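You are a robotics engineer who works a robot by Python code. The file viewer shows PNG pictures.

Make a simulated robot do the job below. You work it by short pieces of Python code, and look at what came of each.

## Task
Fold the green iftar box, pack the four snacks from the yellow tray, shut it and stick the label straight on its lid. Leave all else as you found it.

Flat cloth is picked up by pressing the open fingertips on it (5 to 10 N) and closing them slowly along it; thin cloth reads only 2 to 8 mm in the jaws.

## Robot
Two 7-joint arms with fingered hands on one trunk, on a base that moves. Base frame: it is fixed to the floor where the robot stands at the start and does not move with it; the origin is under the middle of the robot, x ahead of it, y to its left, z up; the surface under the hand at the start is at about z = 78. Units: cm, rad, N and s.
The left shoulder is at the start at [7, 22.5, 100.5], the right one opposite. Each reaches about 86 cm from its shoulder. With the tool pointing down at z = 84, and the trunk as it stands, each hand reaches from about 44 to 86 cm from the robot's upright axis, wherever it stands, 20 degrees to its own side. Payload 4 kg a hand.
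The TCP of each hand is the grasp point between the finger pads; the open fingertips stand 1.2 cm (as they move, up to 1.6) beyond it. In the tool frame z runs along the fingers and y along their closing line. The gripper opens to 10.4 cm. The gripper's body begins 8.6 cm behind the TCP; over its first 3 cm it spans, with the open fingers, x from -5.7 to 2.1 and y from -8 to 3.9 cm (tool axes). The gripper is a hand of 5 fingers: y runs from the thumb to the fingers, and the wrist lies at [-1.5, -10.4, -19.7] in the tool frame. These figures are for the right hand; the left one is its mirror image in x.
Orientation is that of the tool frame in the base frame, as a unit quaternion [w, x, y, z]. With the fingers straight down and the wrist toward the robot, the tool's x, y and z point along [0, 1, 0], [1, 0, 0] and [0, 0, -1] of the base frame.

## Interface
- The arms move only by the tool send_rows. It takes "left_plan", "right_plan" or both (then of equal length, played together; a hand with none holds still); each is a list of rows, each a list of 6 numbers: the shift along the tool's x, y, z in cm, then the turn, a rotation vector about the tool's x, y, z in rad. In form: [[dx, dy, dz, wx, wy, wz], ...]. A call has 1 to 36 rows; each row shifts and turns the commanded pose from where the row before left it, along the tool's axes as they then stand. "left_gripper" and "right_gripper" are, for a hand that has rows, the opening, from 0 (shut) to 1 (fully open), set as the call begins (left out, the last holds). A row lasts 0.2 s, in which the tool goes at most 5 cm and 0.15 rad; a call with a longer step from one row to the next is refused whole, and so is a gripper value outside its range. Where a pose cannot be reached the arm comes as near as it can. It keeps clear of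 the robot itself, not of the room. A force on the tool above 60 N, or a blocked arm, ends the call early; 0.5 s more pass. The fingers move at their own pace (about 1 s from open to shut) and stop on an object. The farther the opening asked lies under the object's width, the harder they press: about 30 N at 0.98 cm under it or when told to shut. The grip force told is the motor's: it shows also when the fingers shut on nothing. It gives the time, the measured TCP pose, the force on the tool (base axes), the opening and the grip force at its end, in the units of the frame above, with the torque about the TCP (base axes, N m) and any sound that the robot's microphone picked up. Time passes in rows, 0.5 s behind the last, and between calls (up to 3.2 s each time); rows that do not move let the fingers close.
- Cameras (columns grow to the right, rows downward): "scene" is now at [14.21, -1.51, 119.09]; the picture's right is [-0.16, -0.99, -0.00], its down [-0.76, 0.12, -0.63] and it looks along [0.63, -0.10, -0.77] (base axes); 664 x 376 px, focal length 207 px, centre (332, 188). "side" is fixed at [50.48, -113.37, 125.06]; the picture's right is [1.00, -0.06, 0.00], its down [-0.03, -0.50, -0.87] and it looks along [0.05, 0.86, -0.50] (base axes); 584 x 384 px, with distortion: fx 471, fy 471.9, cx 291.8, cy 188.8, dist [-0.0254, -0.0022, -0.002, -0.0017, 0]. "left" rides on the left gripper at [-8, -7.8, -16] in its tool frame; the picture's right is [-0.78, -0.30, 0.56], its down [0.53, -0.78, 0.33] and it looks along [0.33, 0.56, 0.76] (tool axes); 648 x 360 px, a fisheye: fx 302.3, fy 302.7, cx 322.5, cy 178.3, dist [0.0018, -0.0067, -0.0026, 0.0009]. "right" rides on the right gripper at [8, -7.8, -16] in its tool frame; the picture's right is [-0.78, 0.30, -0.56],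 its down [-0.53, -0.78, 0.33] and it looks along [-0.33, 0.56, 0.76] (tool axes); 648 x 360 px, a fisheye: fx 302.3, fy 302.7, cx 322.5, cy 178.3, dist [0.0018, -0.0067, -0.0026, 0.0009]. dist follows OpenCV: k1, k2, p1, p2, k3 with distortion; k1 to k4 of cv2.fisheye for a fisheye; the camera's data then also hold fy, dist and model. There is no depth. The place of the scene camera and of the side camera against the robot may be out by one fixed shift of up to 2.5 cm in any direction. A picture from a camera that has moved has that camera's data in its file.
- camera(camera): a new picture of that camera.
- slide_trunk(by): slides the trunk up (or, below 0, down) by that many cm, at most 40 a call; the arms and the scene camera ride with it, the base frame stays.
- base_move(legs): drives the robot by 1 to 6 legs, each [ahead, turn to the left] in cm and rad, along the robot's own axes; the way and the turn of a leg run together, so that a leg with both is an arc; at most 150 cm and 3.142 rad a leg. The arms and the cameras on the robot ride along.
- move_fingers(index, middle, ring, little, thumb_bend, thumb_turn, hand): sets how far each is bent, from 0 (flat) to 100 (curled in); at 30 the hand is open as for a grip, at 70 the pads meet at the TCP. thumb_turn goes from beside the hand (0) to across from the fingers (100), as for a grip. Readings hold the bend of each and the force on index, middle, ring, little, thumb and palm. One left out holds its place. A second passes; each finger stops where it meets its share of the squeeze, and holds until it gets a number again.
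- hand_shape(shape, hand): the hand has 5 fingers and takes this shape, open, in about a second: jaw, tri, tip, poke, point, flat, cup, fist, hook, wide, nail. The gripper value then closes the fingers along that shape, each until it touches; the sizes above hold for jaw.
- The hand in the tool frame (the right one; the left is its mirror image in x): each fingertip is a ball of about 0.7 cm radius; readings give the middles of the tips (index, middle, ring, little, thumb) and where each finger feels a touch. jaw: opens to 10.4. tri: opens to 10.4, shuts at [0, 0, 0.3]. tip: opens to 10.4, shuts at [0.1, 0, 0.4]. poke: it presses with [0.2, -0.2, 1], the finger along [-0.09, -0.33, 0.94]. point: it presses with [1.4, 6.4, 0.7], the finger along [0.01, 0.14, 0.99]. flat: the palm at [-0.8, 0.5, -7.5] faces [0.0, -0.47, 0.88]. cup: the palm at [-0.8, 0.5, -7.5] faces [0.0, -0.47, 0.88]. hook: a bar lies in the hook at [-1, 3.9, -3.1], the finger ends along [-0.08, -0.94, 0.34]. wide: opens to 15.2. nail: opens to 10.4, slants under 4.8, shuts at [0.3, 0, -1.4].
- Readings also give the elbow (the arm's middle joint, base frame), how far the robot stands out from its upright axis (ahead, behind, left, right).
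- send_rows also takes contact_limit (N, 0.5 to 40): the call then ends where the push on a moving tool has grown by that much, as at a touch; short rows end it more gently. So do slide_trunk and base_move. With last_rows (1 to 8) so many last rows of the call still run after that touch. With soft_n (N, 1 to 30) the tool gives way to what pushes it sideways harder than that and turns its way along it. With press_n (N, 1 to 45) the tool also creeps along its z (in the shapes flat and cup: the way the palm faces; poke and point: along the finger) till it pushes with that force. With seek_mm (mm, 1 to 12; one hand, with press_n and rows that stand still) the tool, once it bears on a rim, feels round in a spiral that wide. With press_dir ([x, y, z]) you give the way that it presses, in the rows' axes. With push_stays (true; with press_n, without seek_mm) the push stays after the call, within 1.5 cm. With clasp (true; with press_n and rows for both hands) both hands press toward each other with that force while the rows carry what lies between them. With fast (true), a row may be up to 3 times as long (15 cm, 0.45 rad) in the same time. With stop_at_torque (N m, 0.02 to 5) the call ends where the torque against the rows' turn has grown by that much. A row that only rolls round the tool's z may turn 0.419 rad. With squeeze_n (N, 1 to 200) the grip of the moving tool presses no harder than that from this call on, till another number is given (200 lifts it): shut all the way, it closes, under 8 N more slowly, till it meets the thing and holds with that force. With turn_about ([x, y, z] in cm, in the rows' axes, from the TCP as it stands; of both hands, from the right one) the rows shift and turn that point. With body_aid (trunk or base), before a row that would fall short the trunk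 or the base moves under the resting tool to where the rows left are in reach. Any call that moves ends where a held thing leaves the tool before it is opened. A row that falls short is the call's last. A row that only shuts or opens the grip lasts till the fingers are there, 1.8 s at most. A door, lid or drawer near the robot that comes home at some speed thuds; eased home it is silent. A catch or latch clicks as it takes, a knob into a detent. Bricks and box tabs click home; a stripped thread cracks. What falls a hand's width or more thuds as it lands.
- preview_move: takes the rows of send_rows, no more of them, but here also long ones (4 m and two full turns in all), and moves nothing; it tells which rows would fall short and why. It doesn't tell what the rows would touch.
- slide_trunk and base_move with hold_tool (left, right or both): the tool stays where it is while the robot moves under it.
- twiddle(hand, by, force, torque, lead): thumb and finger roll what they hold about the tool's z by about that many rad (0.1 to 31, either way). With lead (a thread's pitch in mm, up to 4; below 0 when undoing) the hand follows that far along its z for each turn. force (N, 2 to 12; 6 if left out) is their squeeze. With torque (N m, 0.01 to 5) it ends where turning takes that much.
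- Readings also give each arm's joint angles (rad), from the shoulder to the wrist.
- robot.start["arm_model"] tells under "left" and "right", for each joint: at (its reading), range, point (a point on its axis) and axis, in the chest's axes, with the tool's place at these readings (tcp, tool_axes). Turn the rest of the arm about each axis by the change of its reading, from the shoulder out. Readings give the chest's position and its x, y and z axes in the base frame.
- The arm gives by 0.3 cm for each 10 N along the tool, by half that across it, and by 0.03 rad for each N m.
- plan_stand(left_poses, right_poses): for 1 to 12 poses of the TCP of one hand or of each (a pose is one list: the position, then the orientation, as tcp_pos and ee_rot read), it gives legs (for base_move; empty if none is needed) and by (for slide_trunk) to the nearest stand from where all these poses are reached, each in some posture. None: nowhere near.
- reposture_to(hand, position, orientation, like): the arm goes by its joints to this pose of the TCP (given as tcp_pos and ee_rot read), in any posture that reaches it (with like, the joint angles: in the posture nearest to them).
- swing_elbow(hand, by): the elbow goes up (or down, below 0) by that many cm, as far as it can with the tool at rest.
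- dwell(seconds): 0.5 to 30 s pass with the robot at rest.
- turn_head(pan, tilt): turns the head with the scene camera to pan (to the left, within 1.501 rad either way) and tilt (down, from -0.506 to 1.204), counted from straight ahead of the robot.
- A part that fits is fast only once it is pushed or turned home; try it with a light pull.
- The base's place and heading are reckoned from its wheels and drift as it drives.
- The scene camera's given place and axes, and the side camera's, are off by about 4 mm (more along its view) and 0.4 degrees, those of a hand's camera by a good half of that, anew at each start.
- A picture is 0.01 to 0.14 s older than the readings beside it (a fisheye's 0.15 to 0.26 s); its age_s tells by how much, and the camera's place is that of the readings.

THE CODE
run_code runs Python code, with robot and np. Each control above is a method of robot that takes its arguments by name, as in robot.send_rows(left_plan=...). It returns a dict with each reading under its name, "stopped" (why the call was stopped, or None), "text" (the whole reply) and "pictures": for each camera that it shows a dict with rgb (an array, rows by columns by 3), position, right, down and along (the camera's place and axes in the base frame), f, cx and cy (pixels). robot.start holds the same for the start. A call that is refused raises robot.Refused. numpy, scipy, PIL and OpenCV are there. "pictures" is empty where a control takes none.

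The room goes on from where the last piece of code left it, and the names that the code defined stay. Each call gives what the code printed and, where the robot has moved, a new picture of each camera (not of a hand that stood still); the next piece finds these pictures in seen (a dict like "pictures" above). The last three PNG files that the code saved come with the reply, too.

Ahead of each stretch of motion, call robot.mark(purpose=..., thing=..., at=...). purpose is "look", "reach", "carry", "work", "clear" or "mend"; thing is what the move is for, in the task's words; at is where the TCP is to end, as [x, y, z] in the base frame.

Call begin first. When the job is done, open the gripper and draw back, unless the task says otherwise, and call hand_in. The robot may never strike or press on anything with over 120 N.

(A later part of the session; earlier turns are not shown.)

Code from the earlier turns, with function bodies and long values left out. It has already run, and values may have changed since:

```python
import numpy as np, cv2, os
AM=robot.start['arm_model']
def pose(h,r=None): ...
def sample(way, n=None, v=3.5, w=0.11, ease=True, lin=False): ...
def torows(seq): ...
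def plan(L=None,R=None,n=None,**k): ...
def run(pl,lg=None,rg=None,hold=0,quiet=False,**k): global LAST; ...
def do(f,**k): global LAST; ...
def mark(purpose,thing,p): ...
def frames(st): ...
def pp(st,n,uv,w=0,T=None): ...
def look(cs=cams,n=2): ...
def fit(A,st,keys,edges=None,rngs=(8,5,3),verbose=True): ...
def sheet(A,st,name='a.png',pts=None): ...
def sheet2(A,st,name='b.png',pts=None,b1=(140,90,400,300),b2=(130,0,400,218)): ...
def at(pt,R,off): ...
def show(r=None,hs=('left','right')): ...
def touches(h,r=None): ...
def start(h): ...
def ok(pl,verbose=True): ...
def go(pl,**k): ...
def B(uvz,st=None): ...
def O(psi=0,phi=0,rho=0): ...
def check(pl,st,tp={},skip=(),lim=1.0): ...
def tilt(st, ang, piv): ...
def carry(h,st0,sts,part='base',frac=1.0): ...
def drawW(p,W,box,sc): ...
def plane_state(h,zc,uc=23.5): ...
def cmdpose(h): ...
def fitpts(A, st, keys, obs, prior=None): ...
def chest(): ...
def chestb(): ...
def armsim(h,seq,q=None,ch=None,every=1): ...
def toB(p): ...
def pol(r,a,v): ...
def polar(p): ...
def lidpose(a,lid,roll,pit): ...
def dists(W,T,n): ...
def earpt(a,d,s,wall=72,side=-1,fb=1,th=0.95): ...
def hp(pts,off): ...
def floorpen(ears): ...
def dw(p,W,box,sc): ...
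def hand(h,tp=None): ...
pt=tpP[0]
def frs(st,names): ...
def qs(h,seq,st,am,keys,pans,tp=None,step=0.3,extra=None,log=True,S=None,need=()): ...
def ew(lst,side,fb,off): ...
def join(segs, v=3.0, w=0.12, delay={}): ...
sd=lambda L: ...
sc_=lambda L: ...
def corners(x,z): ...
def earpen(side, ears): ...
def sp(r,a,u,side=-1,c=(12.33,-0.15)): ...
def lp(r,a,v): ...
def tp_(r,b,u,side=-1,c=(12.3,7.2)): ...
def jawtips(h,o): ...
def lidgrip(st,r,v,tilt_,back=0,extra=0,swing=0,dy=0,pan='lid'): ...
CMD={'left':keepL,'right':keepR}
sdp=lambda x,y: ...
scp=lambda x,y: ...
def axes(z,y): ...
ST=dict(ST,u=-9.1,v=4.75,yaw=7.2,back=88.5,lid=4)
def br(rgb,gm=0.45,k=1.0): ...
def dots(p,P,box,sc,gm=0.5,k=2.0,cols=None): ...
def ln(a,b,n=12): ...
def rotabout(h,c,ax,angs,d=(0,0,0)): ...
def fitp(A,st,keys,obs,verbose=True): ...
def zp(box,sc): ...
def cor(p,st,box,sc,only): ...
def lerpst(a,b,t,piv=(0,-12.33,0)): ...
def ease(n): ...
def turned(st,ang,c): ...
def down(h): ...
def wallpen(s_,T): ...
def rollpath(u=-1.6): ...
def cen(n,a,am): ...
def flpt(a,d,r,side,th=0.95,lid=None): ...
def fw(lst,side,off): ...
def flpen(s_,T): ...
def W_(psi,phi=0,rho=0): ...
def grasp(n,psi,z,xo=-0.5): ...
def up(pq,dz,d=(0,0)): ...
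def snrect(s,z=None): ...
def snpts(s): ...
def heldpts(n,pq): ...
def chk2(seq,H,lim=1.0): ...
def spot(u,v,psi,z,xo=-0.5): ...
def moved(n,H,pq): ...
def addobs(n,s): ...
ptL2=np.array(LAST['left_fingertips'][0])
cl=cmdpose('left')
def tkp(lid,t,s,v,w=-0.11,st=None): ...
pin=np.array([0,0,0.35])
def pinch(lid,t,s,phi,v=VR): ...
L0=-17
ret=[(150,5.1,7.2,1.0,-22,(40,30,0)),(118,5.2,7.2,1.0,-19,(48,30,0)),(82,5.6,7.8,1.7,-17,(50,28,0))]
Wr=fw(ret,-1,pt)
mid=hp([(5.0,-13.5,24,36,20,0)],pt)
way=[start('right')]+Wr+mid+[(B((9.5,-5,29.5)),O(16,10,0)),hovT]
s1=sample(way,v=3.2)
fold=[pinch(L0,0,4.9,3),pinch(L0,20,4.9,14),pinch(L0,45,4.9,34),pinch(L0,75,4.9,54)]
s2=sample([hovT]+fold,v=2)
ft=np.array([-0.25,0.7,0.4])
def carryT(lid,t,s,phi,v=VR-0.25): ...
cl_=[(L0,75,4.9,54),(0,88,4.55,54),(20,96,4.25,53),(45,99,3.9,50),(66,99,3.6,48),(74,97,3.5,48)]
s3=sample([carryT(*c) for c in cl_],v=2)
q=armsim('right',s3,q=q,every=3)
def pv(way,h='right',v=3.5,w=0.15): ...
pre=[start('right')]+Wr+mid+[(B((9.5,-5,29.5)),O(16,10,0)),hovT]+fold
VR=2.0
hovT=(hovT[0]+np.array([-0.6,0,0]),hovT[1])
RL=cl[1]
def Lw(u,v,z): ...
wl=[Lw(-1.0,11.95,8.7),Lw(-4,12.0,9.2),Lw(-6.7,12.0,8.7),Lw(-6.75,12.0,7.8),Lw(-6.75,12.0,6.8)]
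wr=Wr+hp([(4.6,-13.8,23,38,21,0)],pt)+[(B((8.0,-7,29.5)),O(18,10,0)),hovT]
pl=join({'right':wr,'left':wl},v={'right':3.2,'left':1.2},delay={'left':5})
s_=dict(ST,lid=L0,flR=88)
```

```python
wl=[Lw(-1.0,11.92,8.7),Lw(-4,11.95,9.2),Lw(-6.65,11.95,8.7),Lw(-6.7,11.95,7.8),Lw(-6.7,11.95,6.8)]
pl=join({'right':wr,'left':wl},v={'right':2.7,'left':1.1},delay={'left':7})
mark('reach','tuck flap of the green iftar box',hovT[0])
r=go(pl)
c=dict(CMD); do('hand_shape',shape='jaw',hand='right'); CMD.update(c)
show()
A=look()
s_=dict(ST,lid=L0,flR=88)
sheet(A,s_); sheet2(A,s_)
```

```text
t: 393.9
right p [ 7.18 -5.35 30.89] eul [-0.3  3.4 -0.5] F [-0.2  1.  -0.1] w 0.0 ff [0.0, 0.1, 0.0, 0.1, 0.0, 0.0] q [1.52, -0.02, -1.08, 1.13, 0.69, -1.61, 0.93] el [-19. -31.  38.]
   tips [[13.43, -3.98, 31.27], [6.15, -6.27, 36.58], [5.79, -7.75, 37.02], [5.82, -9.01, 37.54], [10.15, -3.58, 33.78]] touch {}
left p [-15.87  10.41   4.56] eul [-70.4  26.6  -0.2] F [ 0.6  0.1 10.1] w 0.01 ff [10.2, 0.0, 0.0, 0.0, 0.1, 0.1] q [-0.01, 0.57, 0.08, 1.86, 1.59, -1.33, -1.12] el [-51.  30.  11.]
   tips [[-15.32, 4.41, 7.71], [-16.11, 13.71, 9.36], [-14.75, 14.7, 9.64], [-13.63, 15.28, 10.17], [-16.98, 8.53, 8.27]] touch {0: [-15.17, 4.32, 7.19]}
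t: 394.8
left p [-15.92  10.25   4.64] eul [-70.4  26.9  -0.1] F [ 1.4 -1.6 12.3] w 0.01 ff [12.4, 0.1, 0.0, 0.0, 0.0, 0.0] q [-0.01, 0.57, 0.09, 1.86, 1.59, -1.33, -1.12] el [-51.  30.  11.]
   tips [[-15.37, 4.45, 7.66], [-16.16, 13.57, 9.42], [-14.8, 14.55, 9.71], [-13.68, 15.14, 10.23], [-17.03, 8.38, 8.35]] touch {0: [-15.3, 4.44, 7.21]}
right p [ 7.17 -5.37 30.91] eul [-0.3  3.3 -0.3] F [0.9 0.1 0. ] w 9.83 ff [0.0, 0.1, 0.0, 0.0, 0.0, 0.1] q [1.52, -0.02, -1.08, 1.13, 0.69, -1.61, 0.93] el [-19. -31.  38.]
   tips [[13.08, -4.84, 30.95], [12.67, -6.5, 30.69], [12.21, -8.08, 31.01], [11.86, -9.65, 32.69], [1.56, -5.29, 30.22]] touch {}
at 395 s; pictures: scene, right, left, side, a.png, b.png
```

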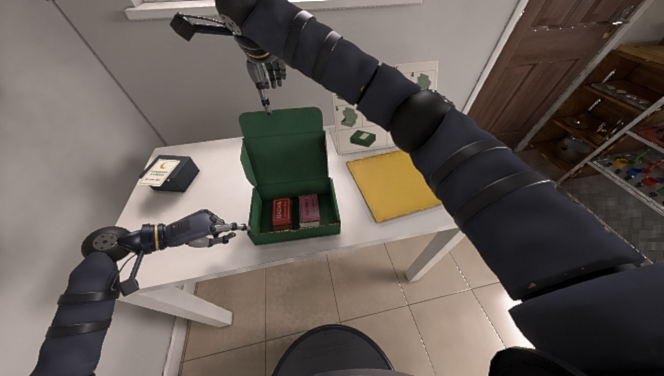

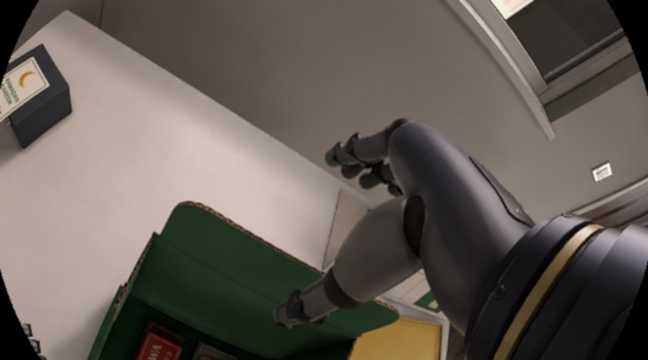

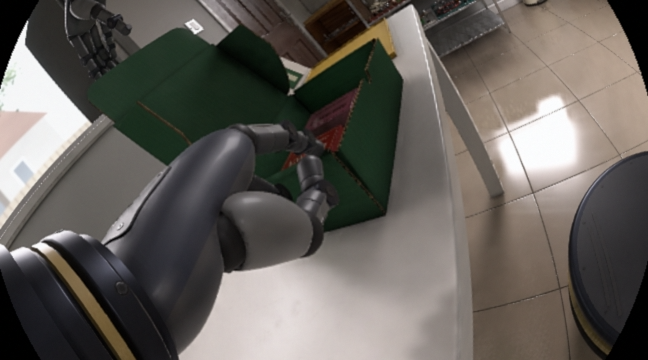

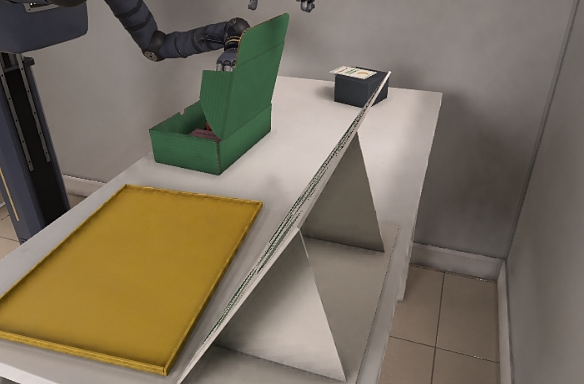

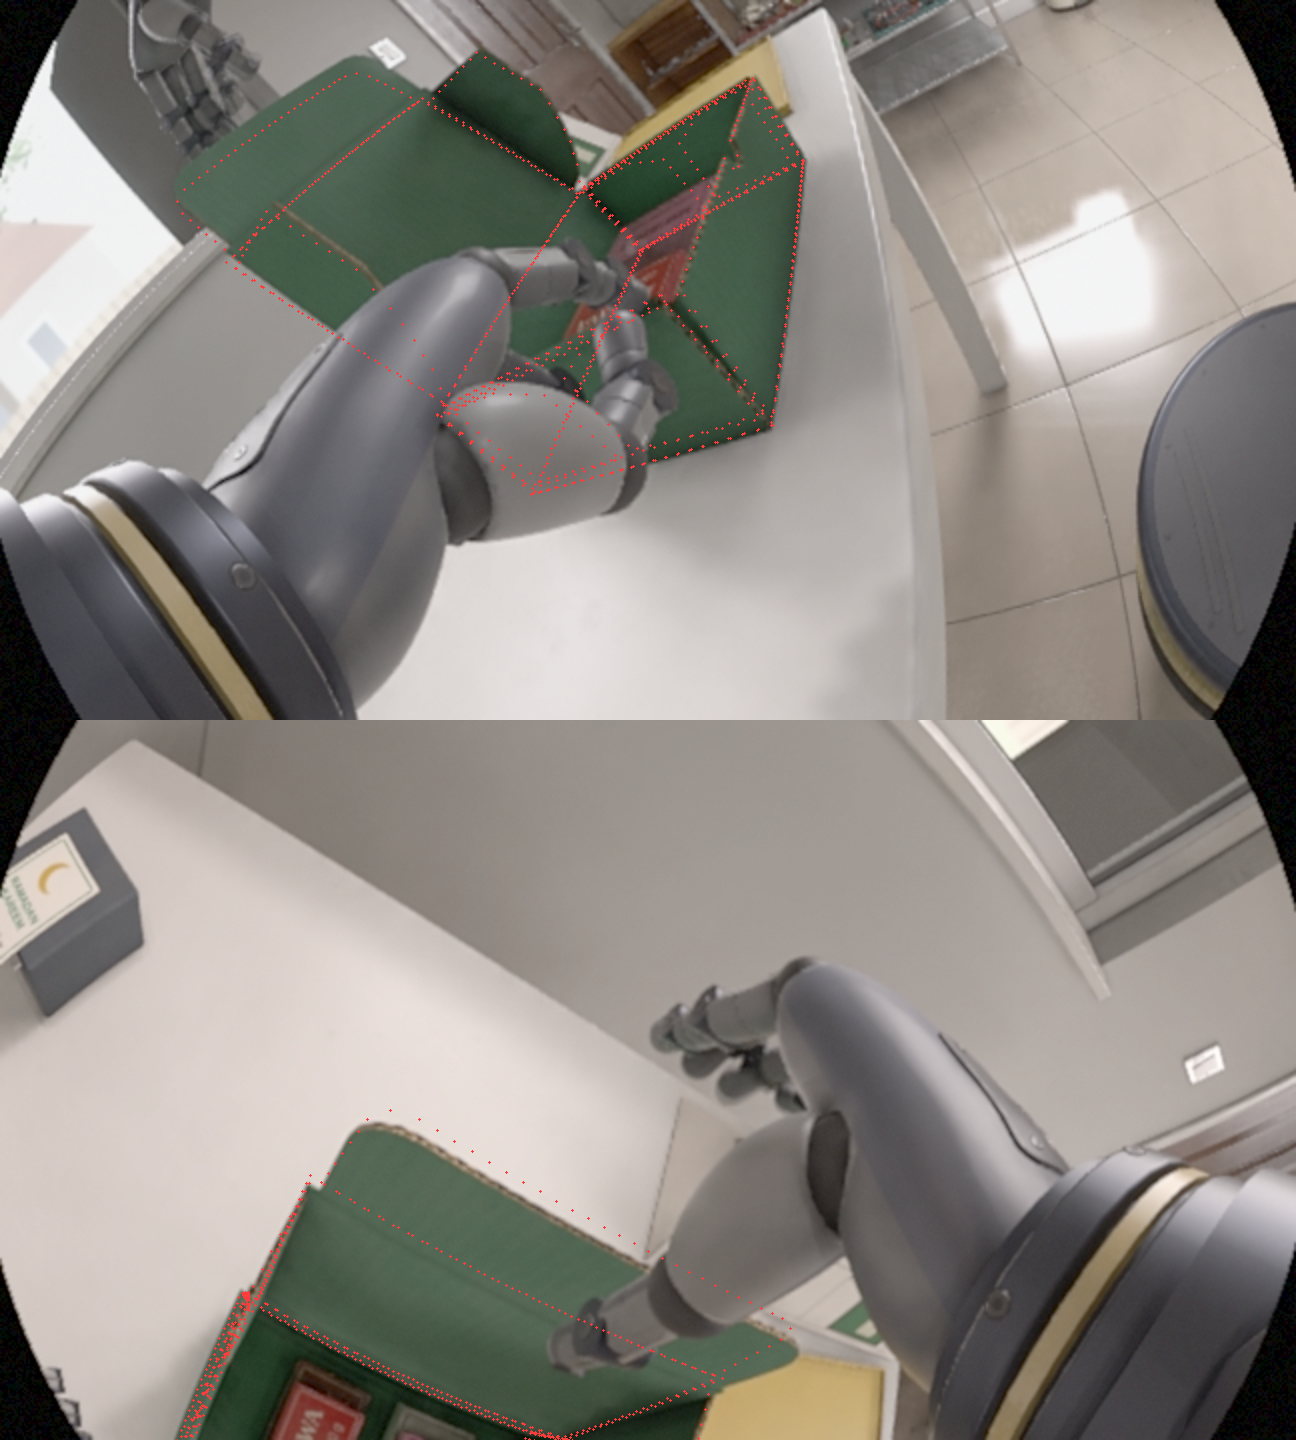

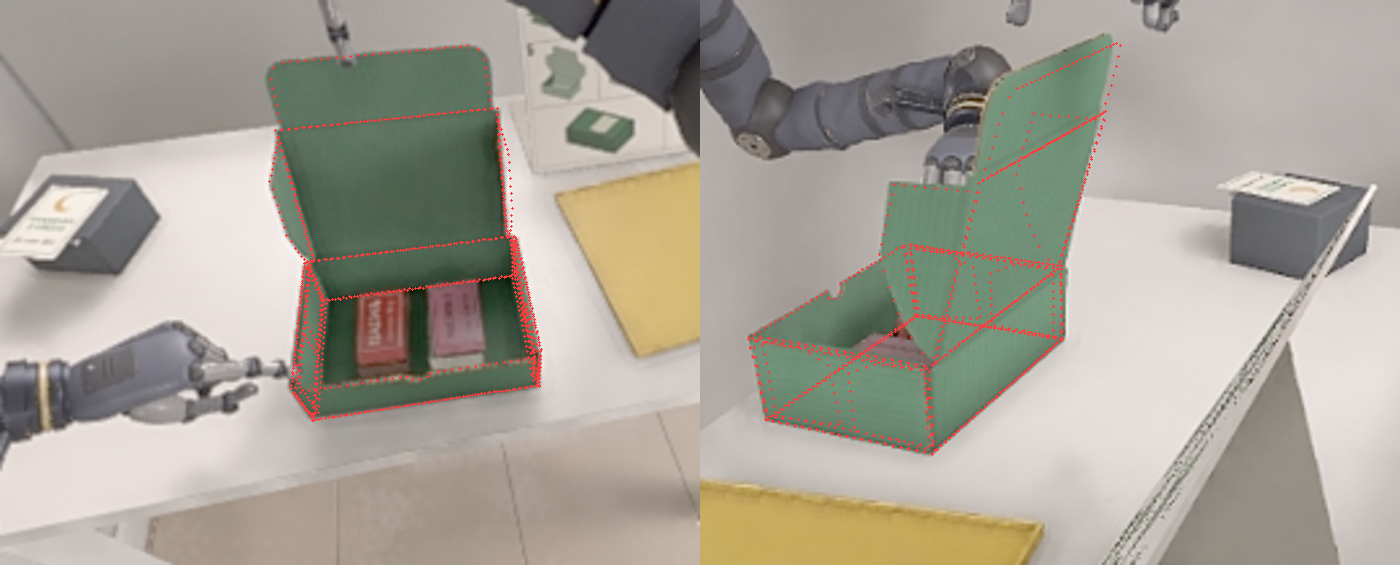

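```python
LABELPIC3=A['right']
s_=fit(A,dict(ST,lid=-13.6,flR=91),['lid','flR','flL','tuck'],rngs=(3,2))
sheet(A,s_); sheet2(A,s_)
```

```text
{'lid': -10.99, 'flR': 100.08, 'flL': 94.15, 'tuck': 0.0} {'left': (15, 0.82), 'right': (2, 1.06), 'side': (30, 0.36), 'scene': (32, 0.84)}
at 395 s; pictures: a.png, b.png
```

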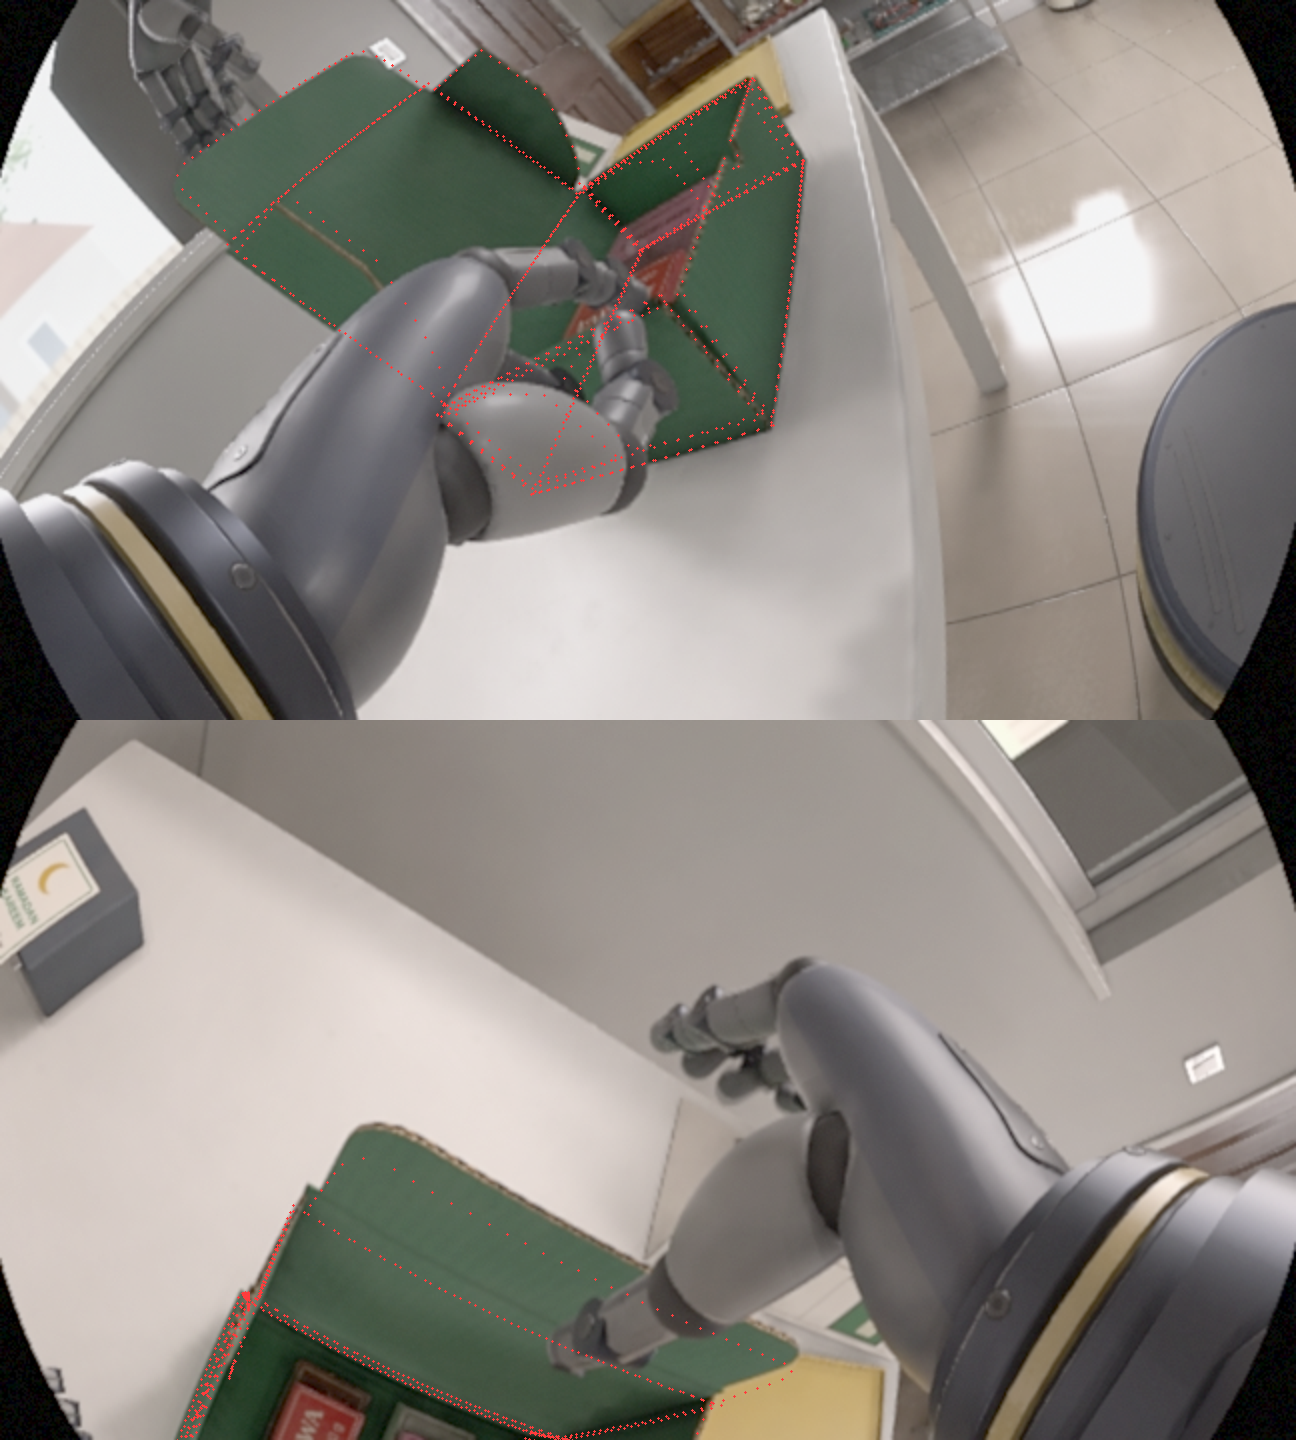

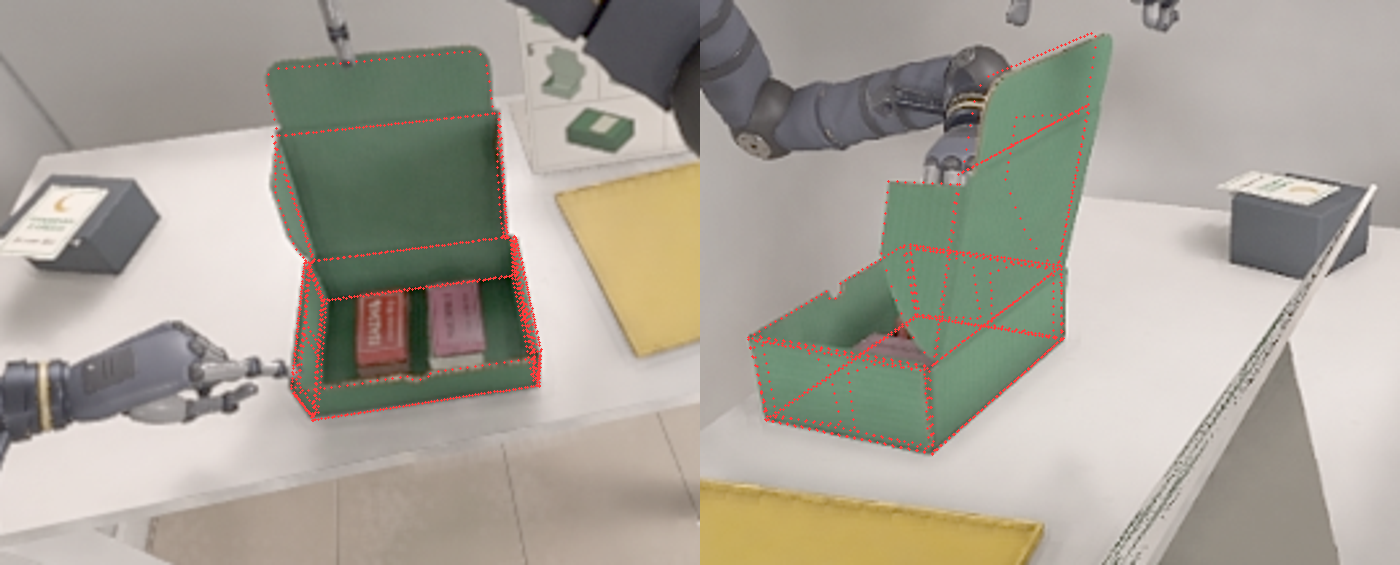

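```python
ST.update(lid=-14.5,flR=92); L0=-14.5
g0=pinch(L0,0,4.8,2,v=VR)
mark('reach','tuck flap of the green iftar box',g0[0])
r=go(plan(R=[g0],v=1.5),rg=0.3)
r=run({'right':[g0]*5},rg=0.0,squeeze_n=16)
A=look()
sheet(A,ST); sheet2(A,ST)
```

```text
t: 396.5
right p [ 5.3  -5.41 26.76] eul [-0.5  2.1 -0.1] F [-0.1  0.6  0.2] w 3.47 ff [0.1, 0.1, 0.0, 0.0, 0.0, 0.0] q [1.45, 0.03, -1.12, 1.25, 0.68, -1.61, 1.01] el [-20. -32.  35.]
   tips [[7.82, -4.81, 26.42], [7.7, -6.47, 26.45], [7.79, -8.12, 26.8], [7.83, -9.75, 28.06], [2.77, -5.43, 26.44]] touch {}
t: 398.9
right p [ 5.29 -5.42 26.72] eul [-0.2  1.8 -0.1] F [-0.4  0.2  0.2] w 0.21 ff [6.3, 2.2, 3.3, 1.7, 13.9, 0.0] q [1.44, 0.03, -1.12, 1.25, 0.69, -1.61, 1.01] el [-20. -32.  35.]
   tips [[5.63, -4.72, 26.39], [5.66, -6.55, 26.54], [5.56, -8.11, 26.57], [5.95, -9.67, 27.91], [4.33, -5.5, 26.52]] touch {0: [5.2, -4.61, 26.45], 1: [5.17, -6.52, 26.69], 2: [5.13, -8.12, 26.74], 3: [5.48, -9.61, 28.15], 4: [4.75, -5.36, 26.22]}
at 399 s; pictures: scene, right, side, a.png, b.png
```

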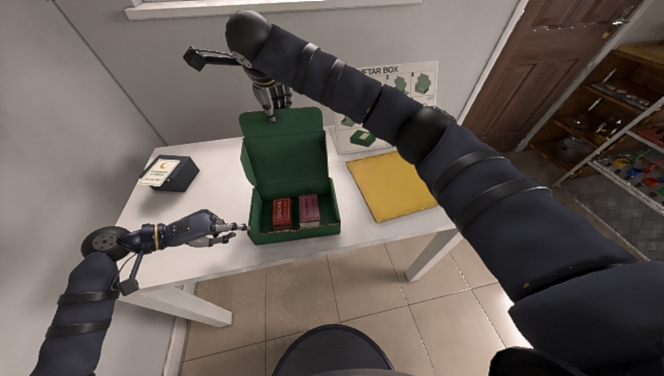

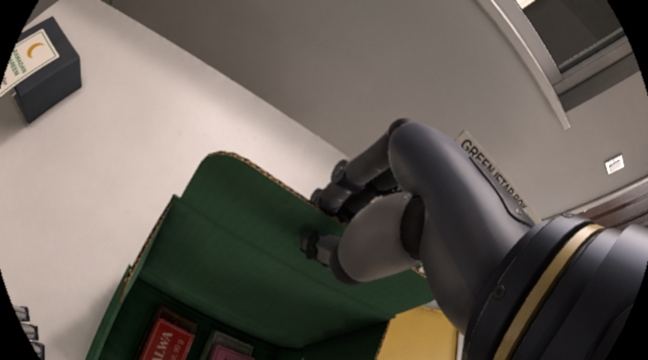

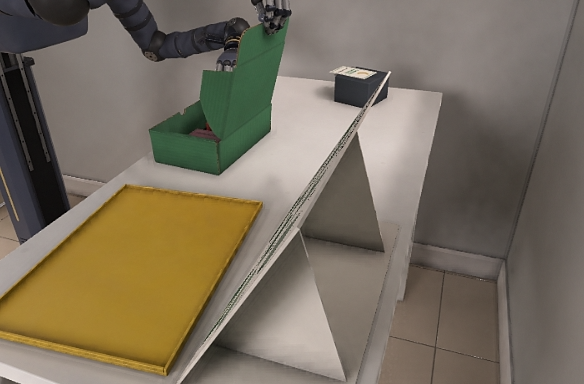

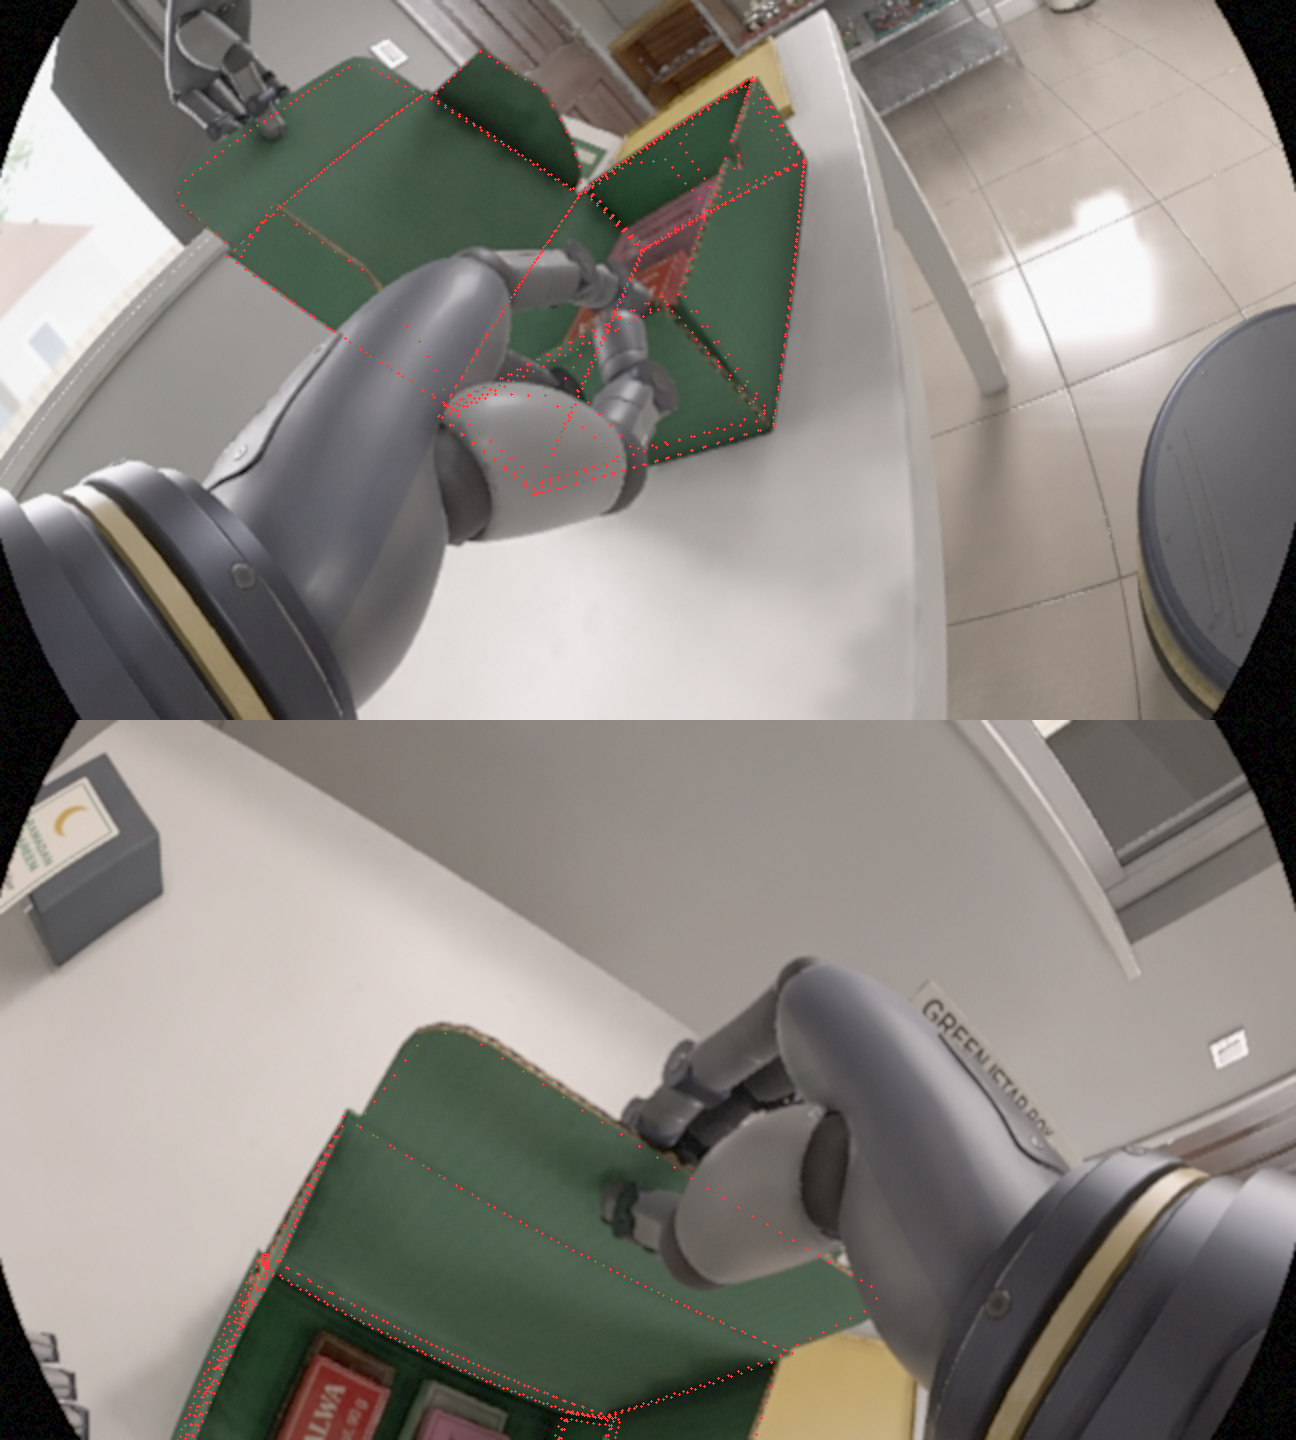

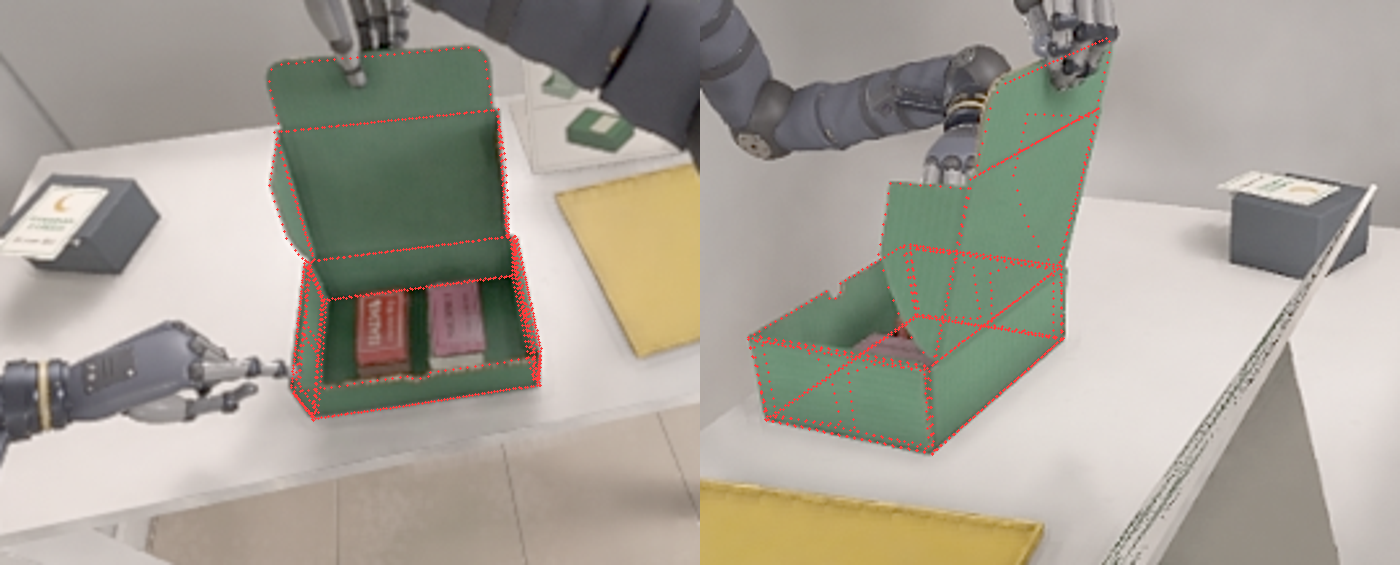

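```python
p,R=pose('right'); T_=touches('right')
Pc=(T_[0]+T_[4]+T_[1]+T_[4])/4
pin=R.T@(Pc-p); print(pin,toB(Pc))
q=(Pc-frames(ST)['tuck'][1])@frames(ST)['tuck'][0]; print(q, q[0]-30.63)
sP=q[0]-30.63; vP=q[1]
def pinch(lid,t,s,phi,v=None): 
    R=O(0,phi,0); return (at(tkp(lid,t,s,vP if v is None else v),R,pin),R)
W=[pinch(L0,6,sP,17),pinch(L0,22,sP,33),pinch(L0,45,sP,48)]
mark('work','tuck flap of the green iftar box',pinch(L0,78,sP,58)[0])
pl=plan(R=W,v=1.0,w=0.1)
r=go(pl)
A=look(); s_=dict(ST,tuck=45)
sheet(A,s_); sheet2(A,s_)
```

```text
[-0.0425 -0.3275  0.315 ] [13.75303083  2.16040582 26.39467272]
[35.28723566  2.16040582  0.05117319] 4.657235659715408
t: 401.4
right p [ 1.67 -5.3  26.74] eul [ 0.1 48.1 -0.2] F [-0.9 -0.4  5. ] w 0.2 ff [6.5, 1.9, 5.2, 5.3, 17.4, 0.0] q [1.29, 0.19, -1.48, 1.81, -0.17, -1.61, 1.48] el [-21. -38.  30.]
   tips [[2.19, -4.74, 26.83], [2.15, -6.29, 26.83], [1.97, -8.14, 26.93], [1.41, -9.58, 28.26], [1.15, -5.38, 25.91]] touch {0: [1.66, -4.8, 26.62], 1: [1.68, -6.27, 26.59], 2: [1.57, -8.1, 26.82], 3: [1.03, -9.67, 28.18], 4: [1.59, -5.37, 25.97]}
at 401 s; pictures: scene, right, left, side, a.png, b.png
```

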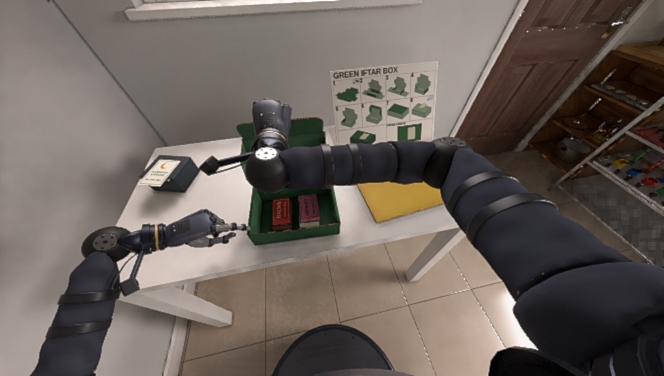

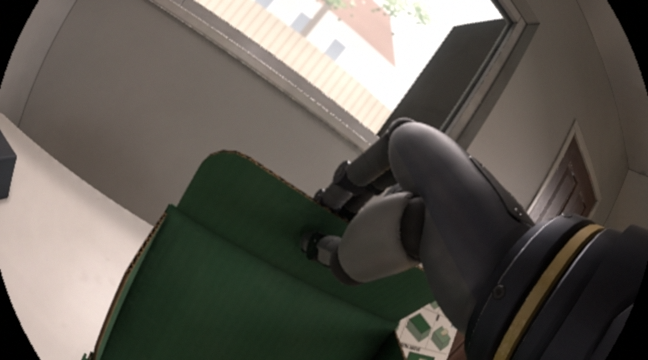

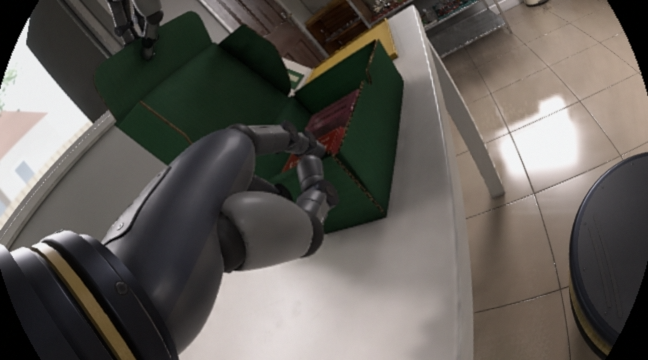

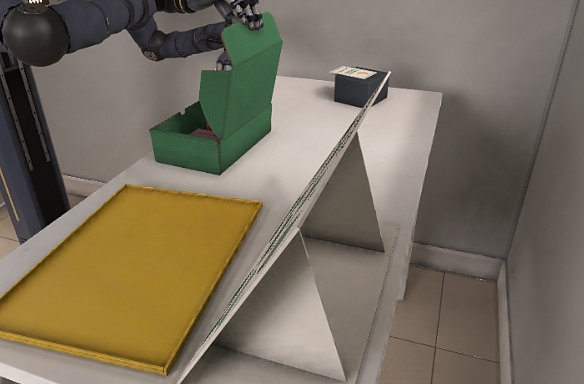

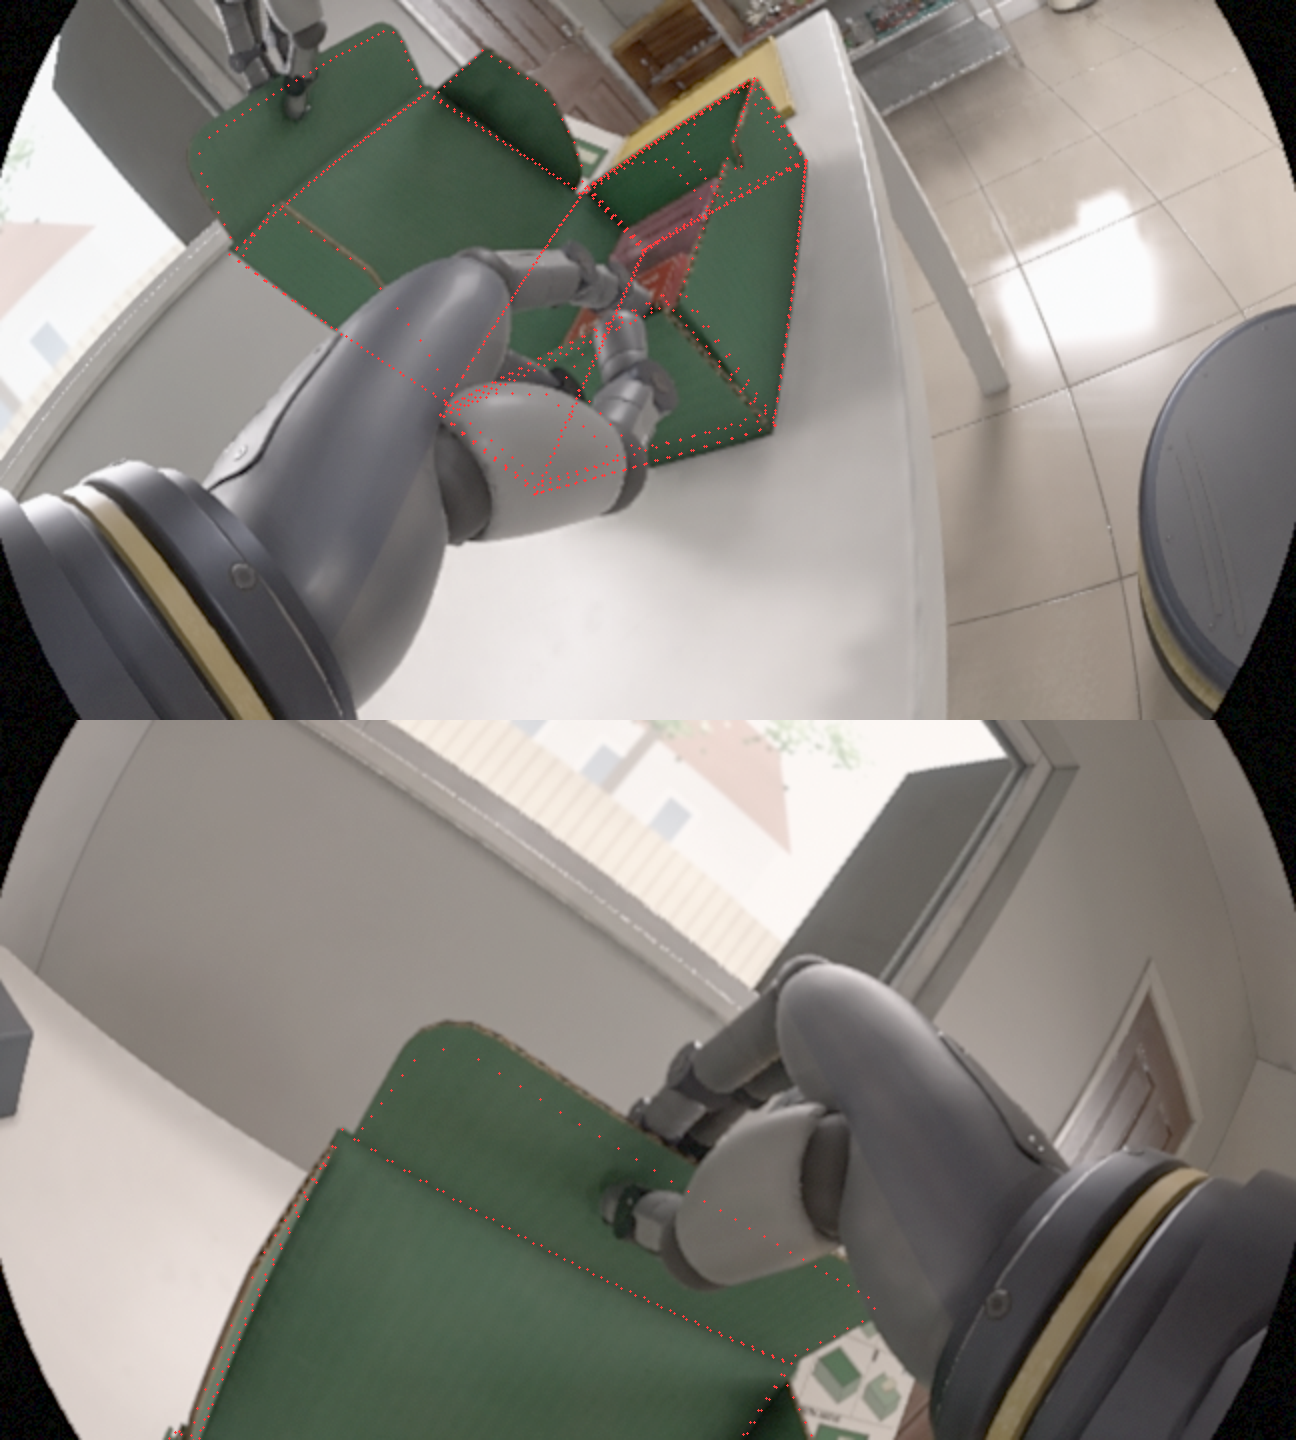

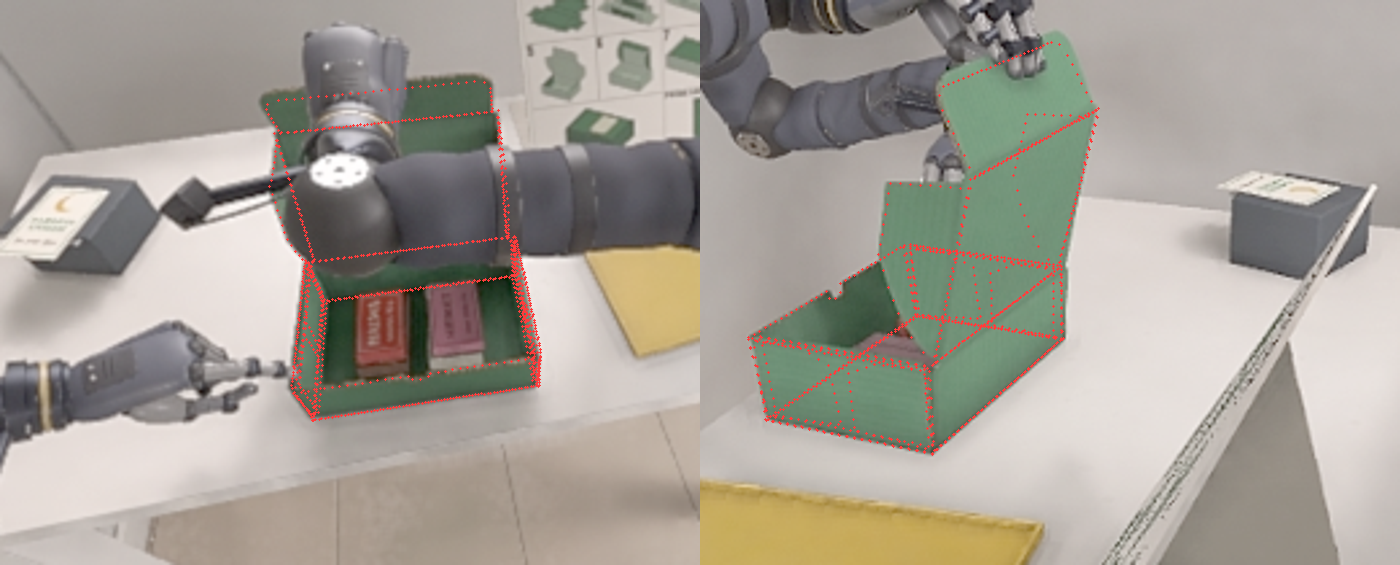

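```python
sP=4.8
W=[pinch(-13,62,sP,57),pinch(-10,84,sP,63)]
r=go(plan(R=W,v=1.0,w=0.1))
A=look(); s_=dict(ST,tuck=84,lid=-10)
sheet(A,s_); sheet2(A,s_)
```

```text
t: 403.1
right p [-1.98 -5.19 24.49] eul [-0.1 63.5 -0.3] F [0.1 0.2 6.1] w 0.18 ff [8.0, 3.4, 5.6, 0.0, 11.3, 0.1] q [1.22, 0.18, -1.7, 1.85, -0.56, -1.71, 1.62] el [-22. -37.  27.]
   tips [[-1.56, -4.61, 24.68], [-1.63, -6.21, 24.81], [-1.83, -7.99, 24.73], [-2.93, -9.46, 25.66], [-2.19, -5.16, 23.63]] touch {0: [-1.78, -4.57, 24.21], 1: [-1.76, -6.25, 24.33], 2: [-2.06, -8.01, 24.44], 4: [-2.04, -5.17, 24.11]}
at 403 s; pictures: scene, right, left, side, a.png, b.png
```

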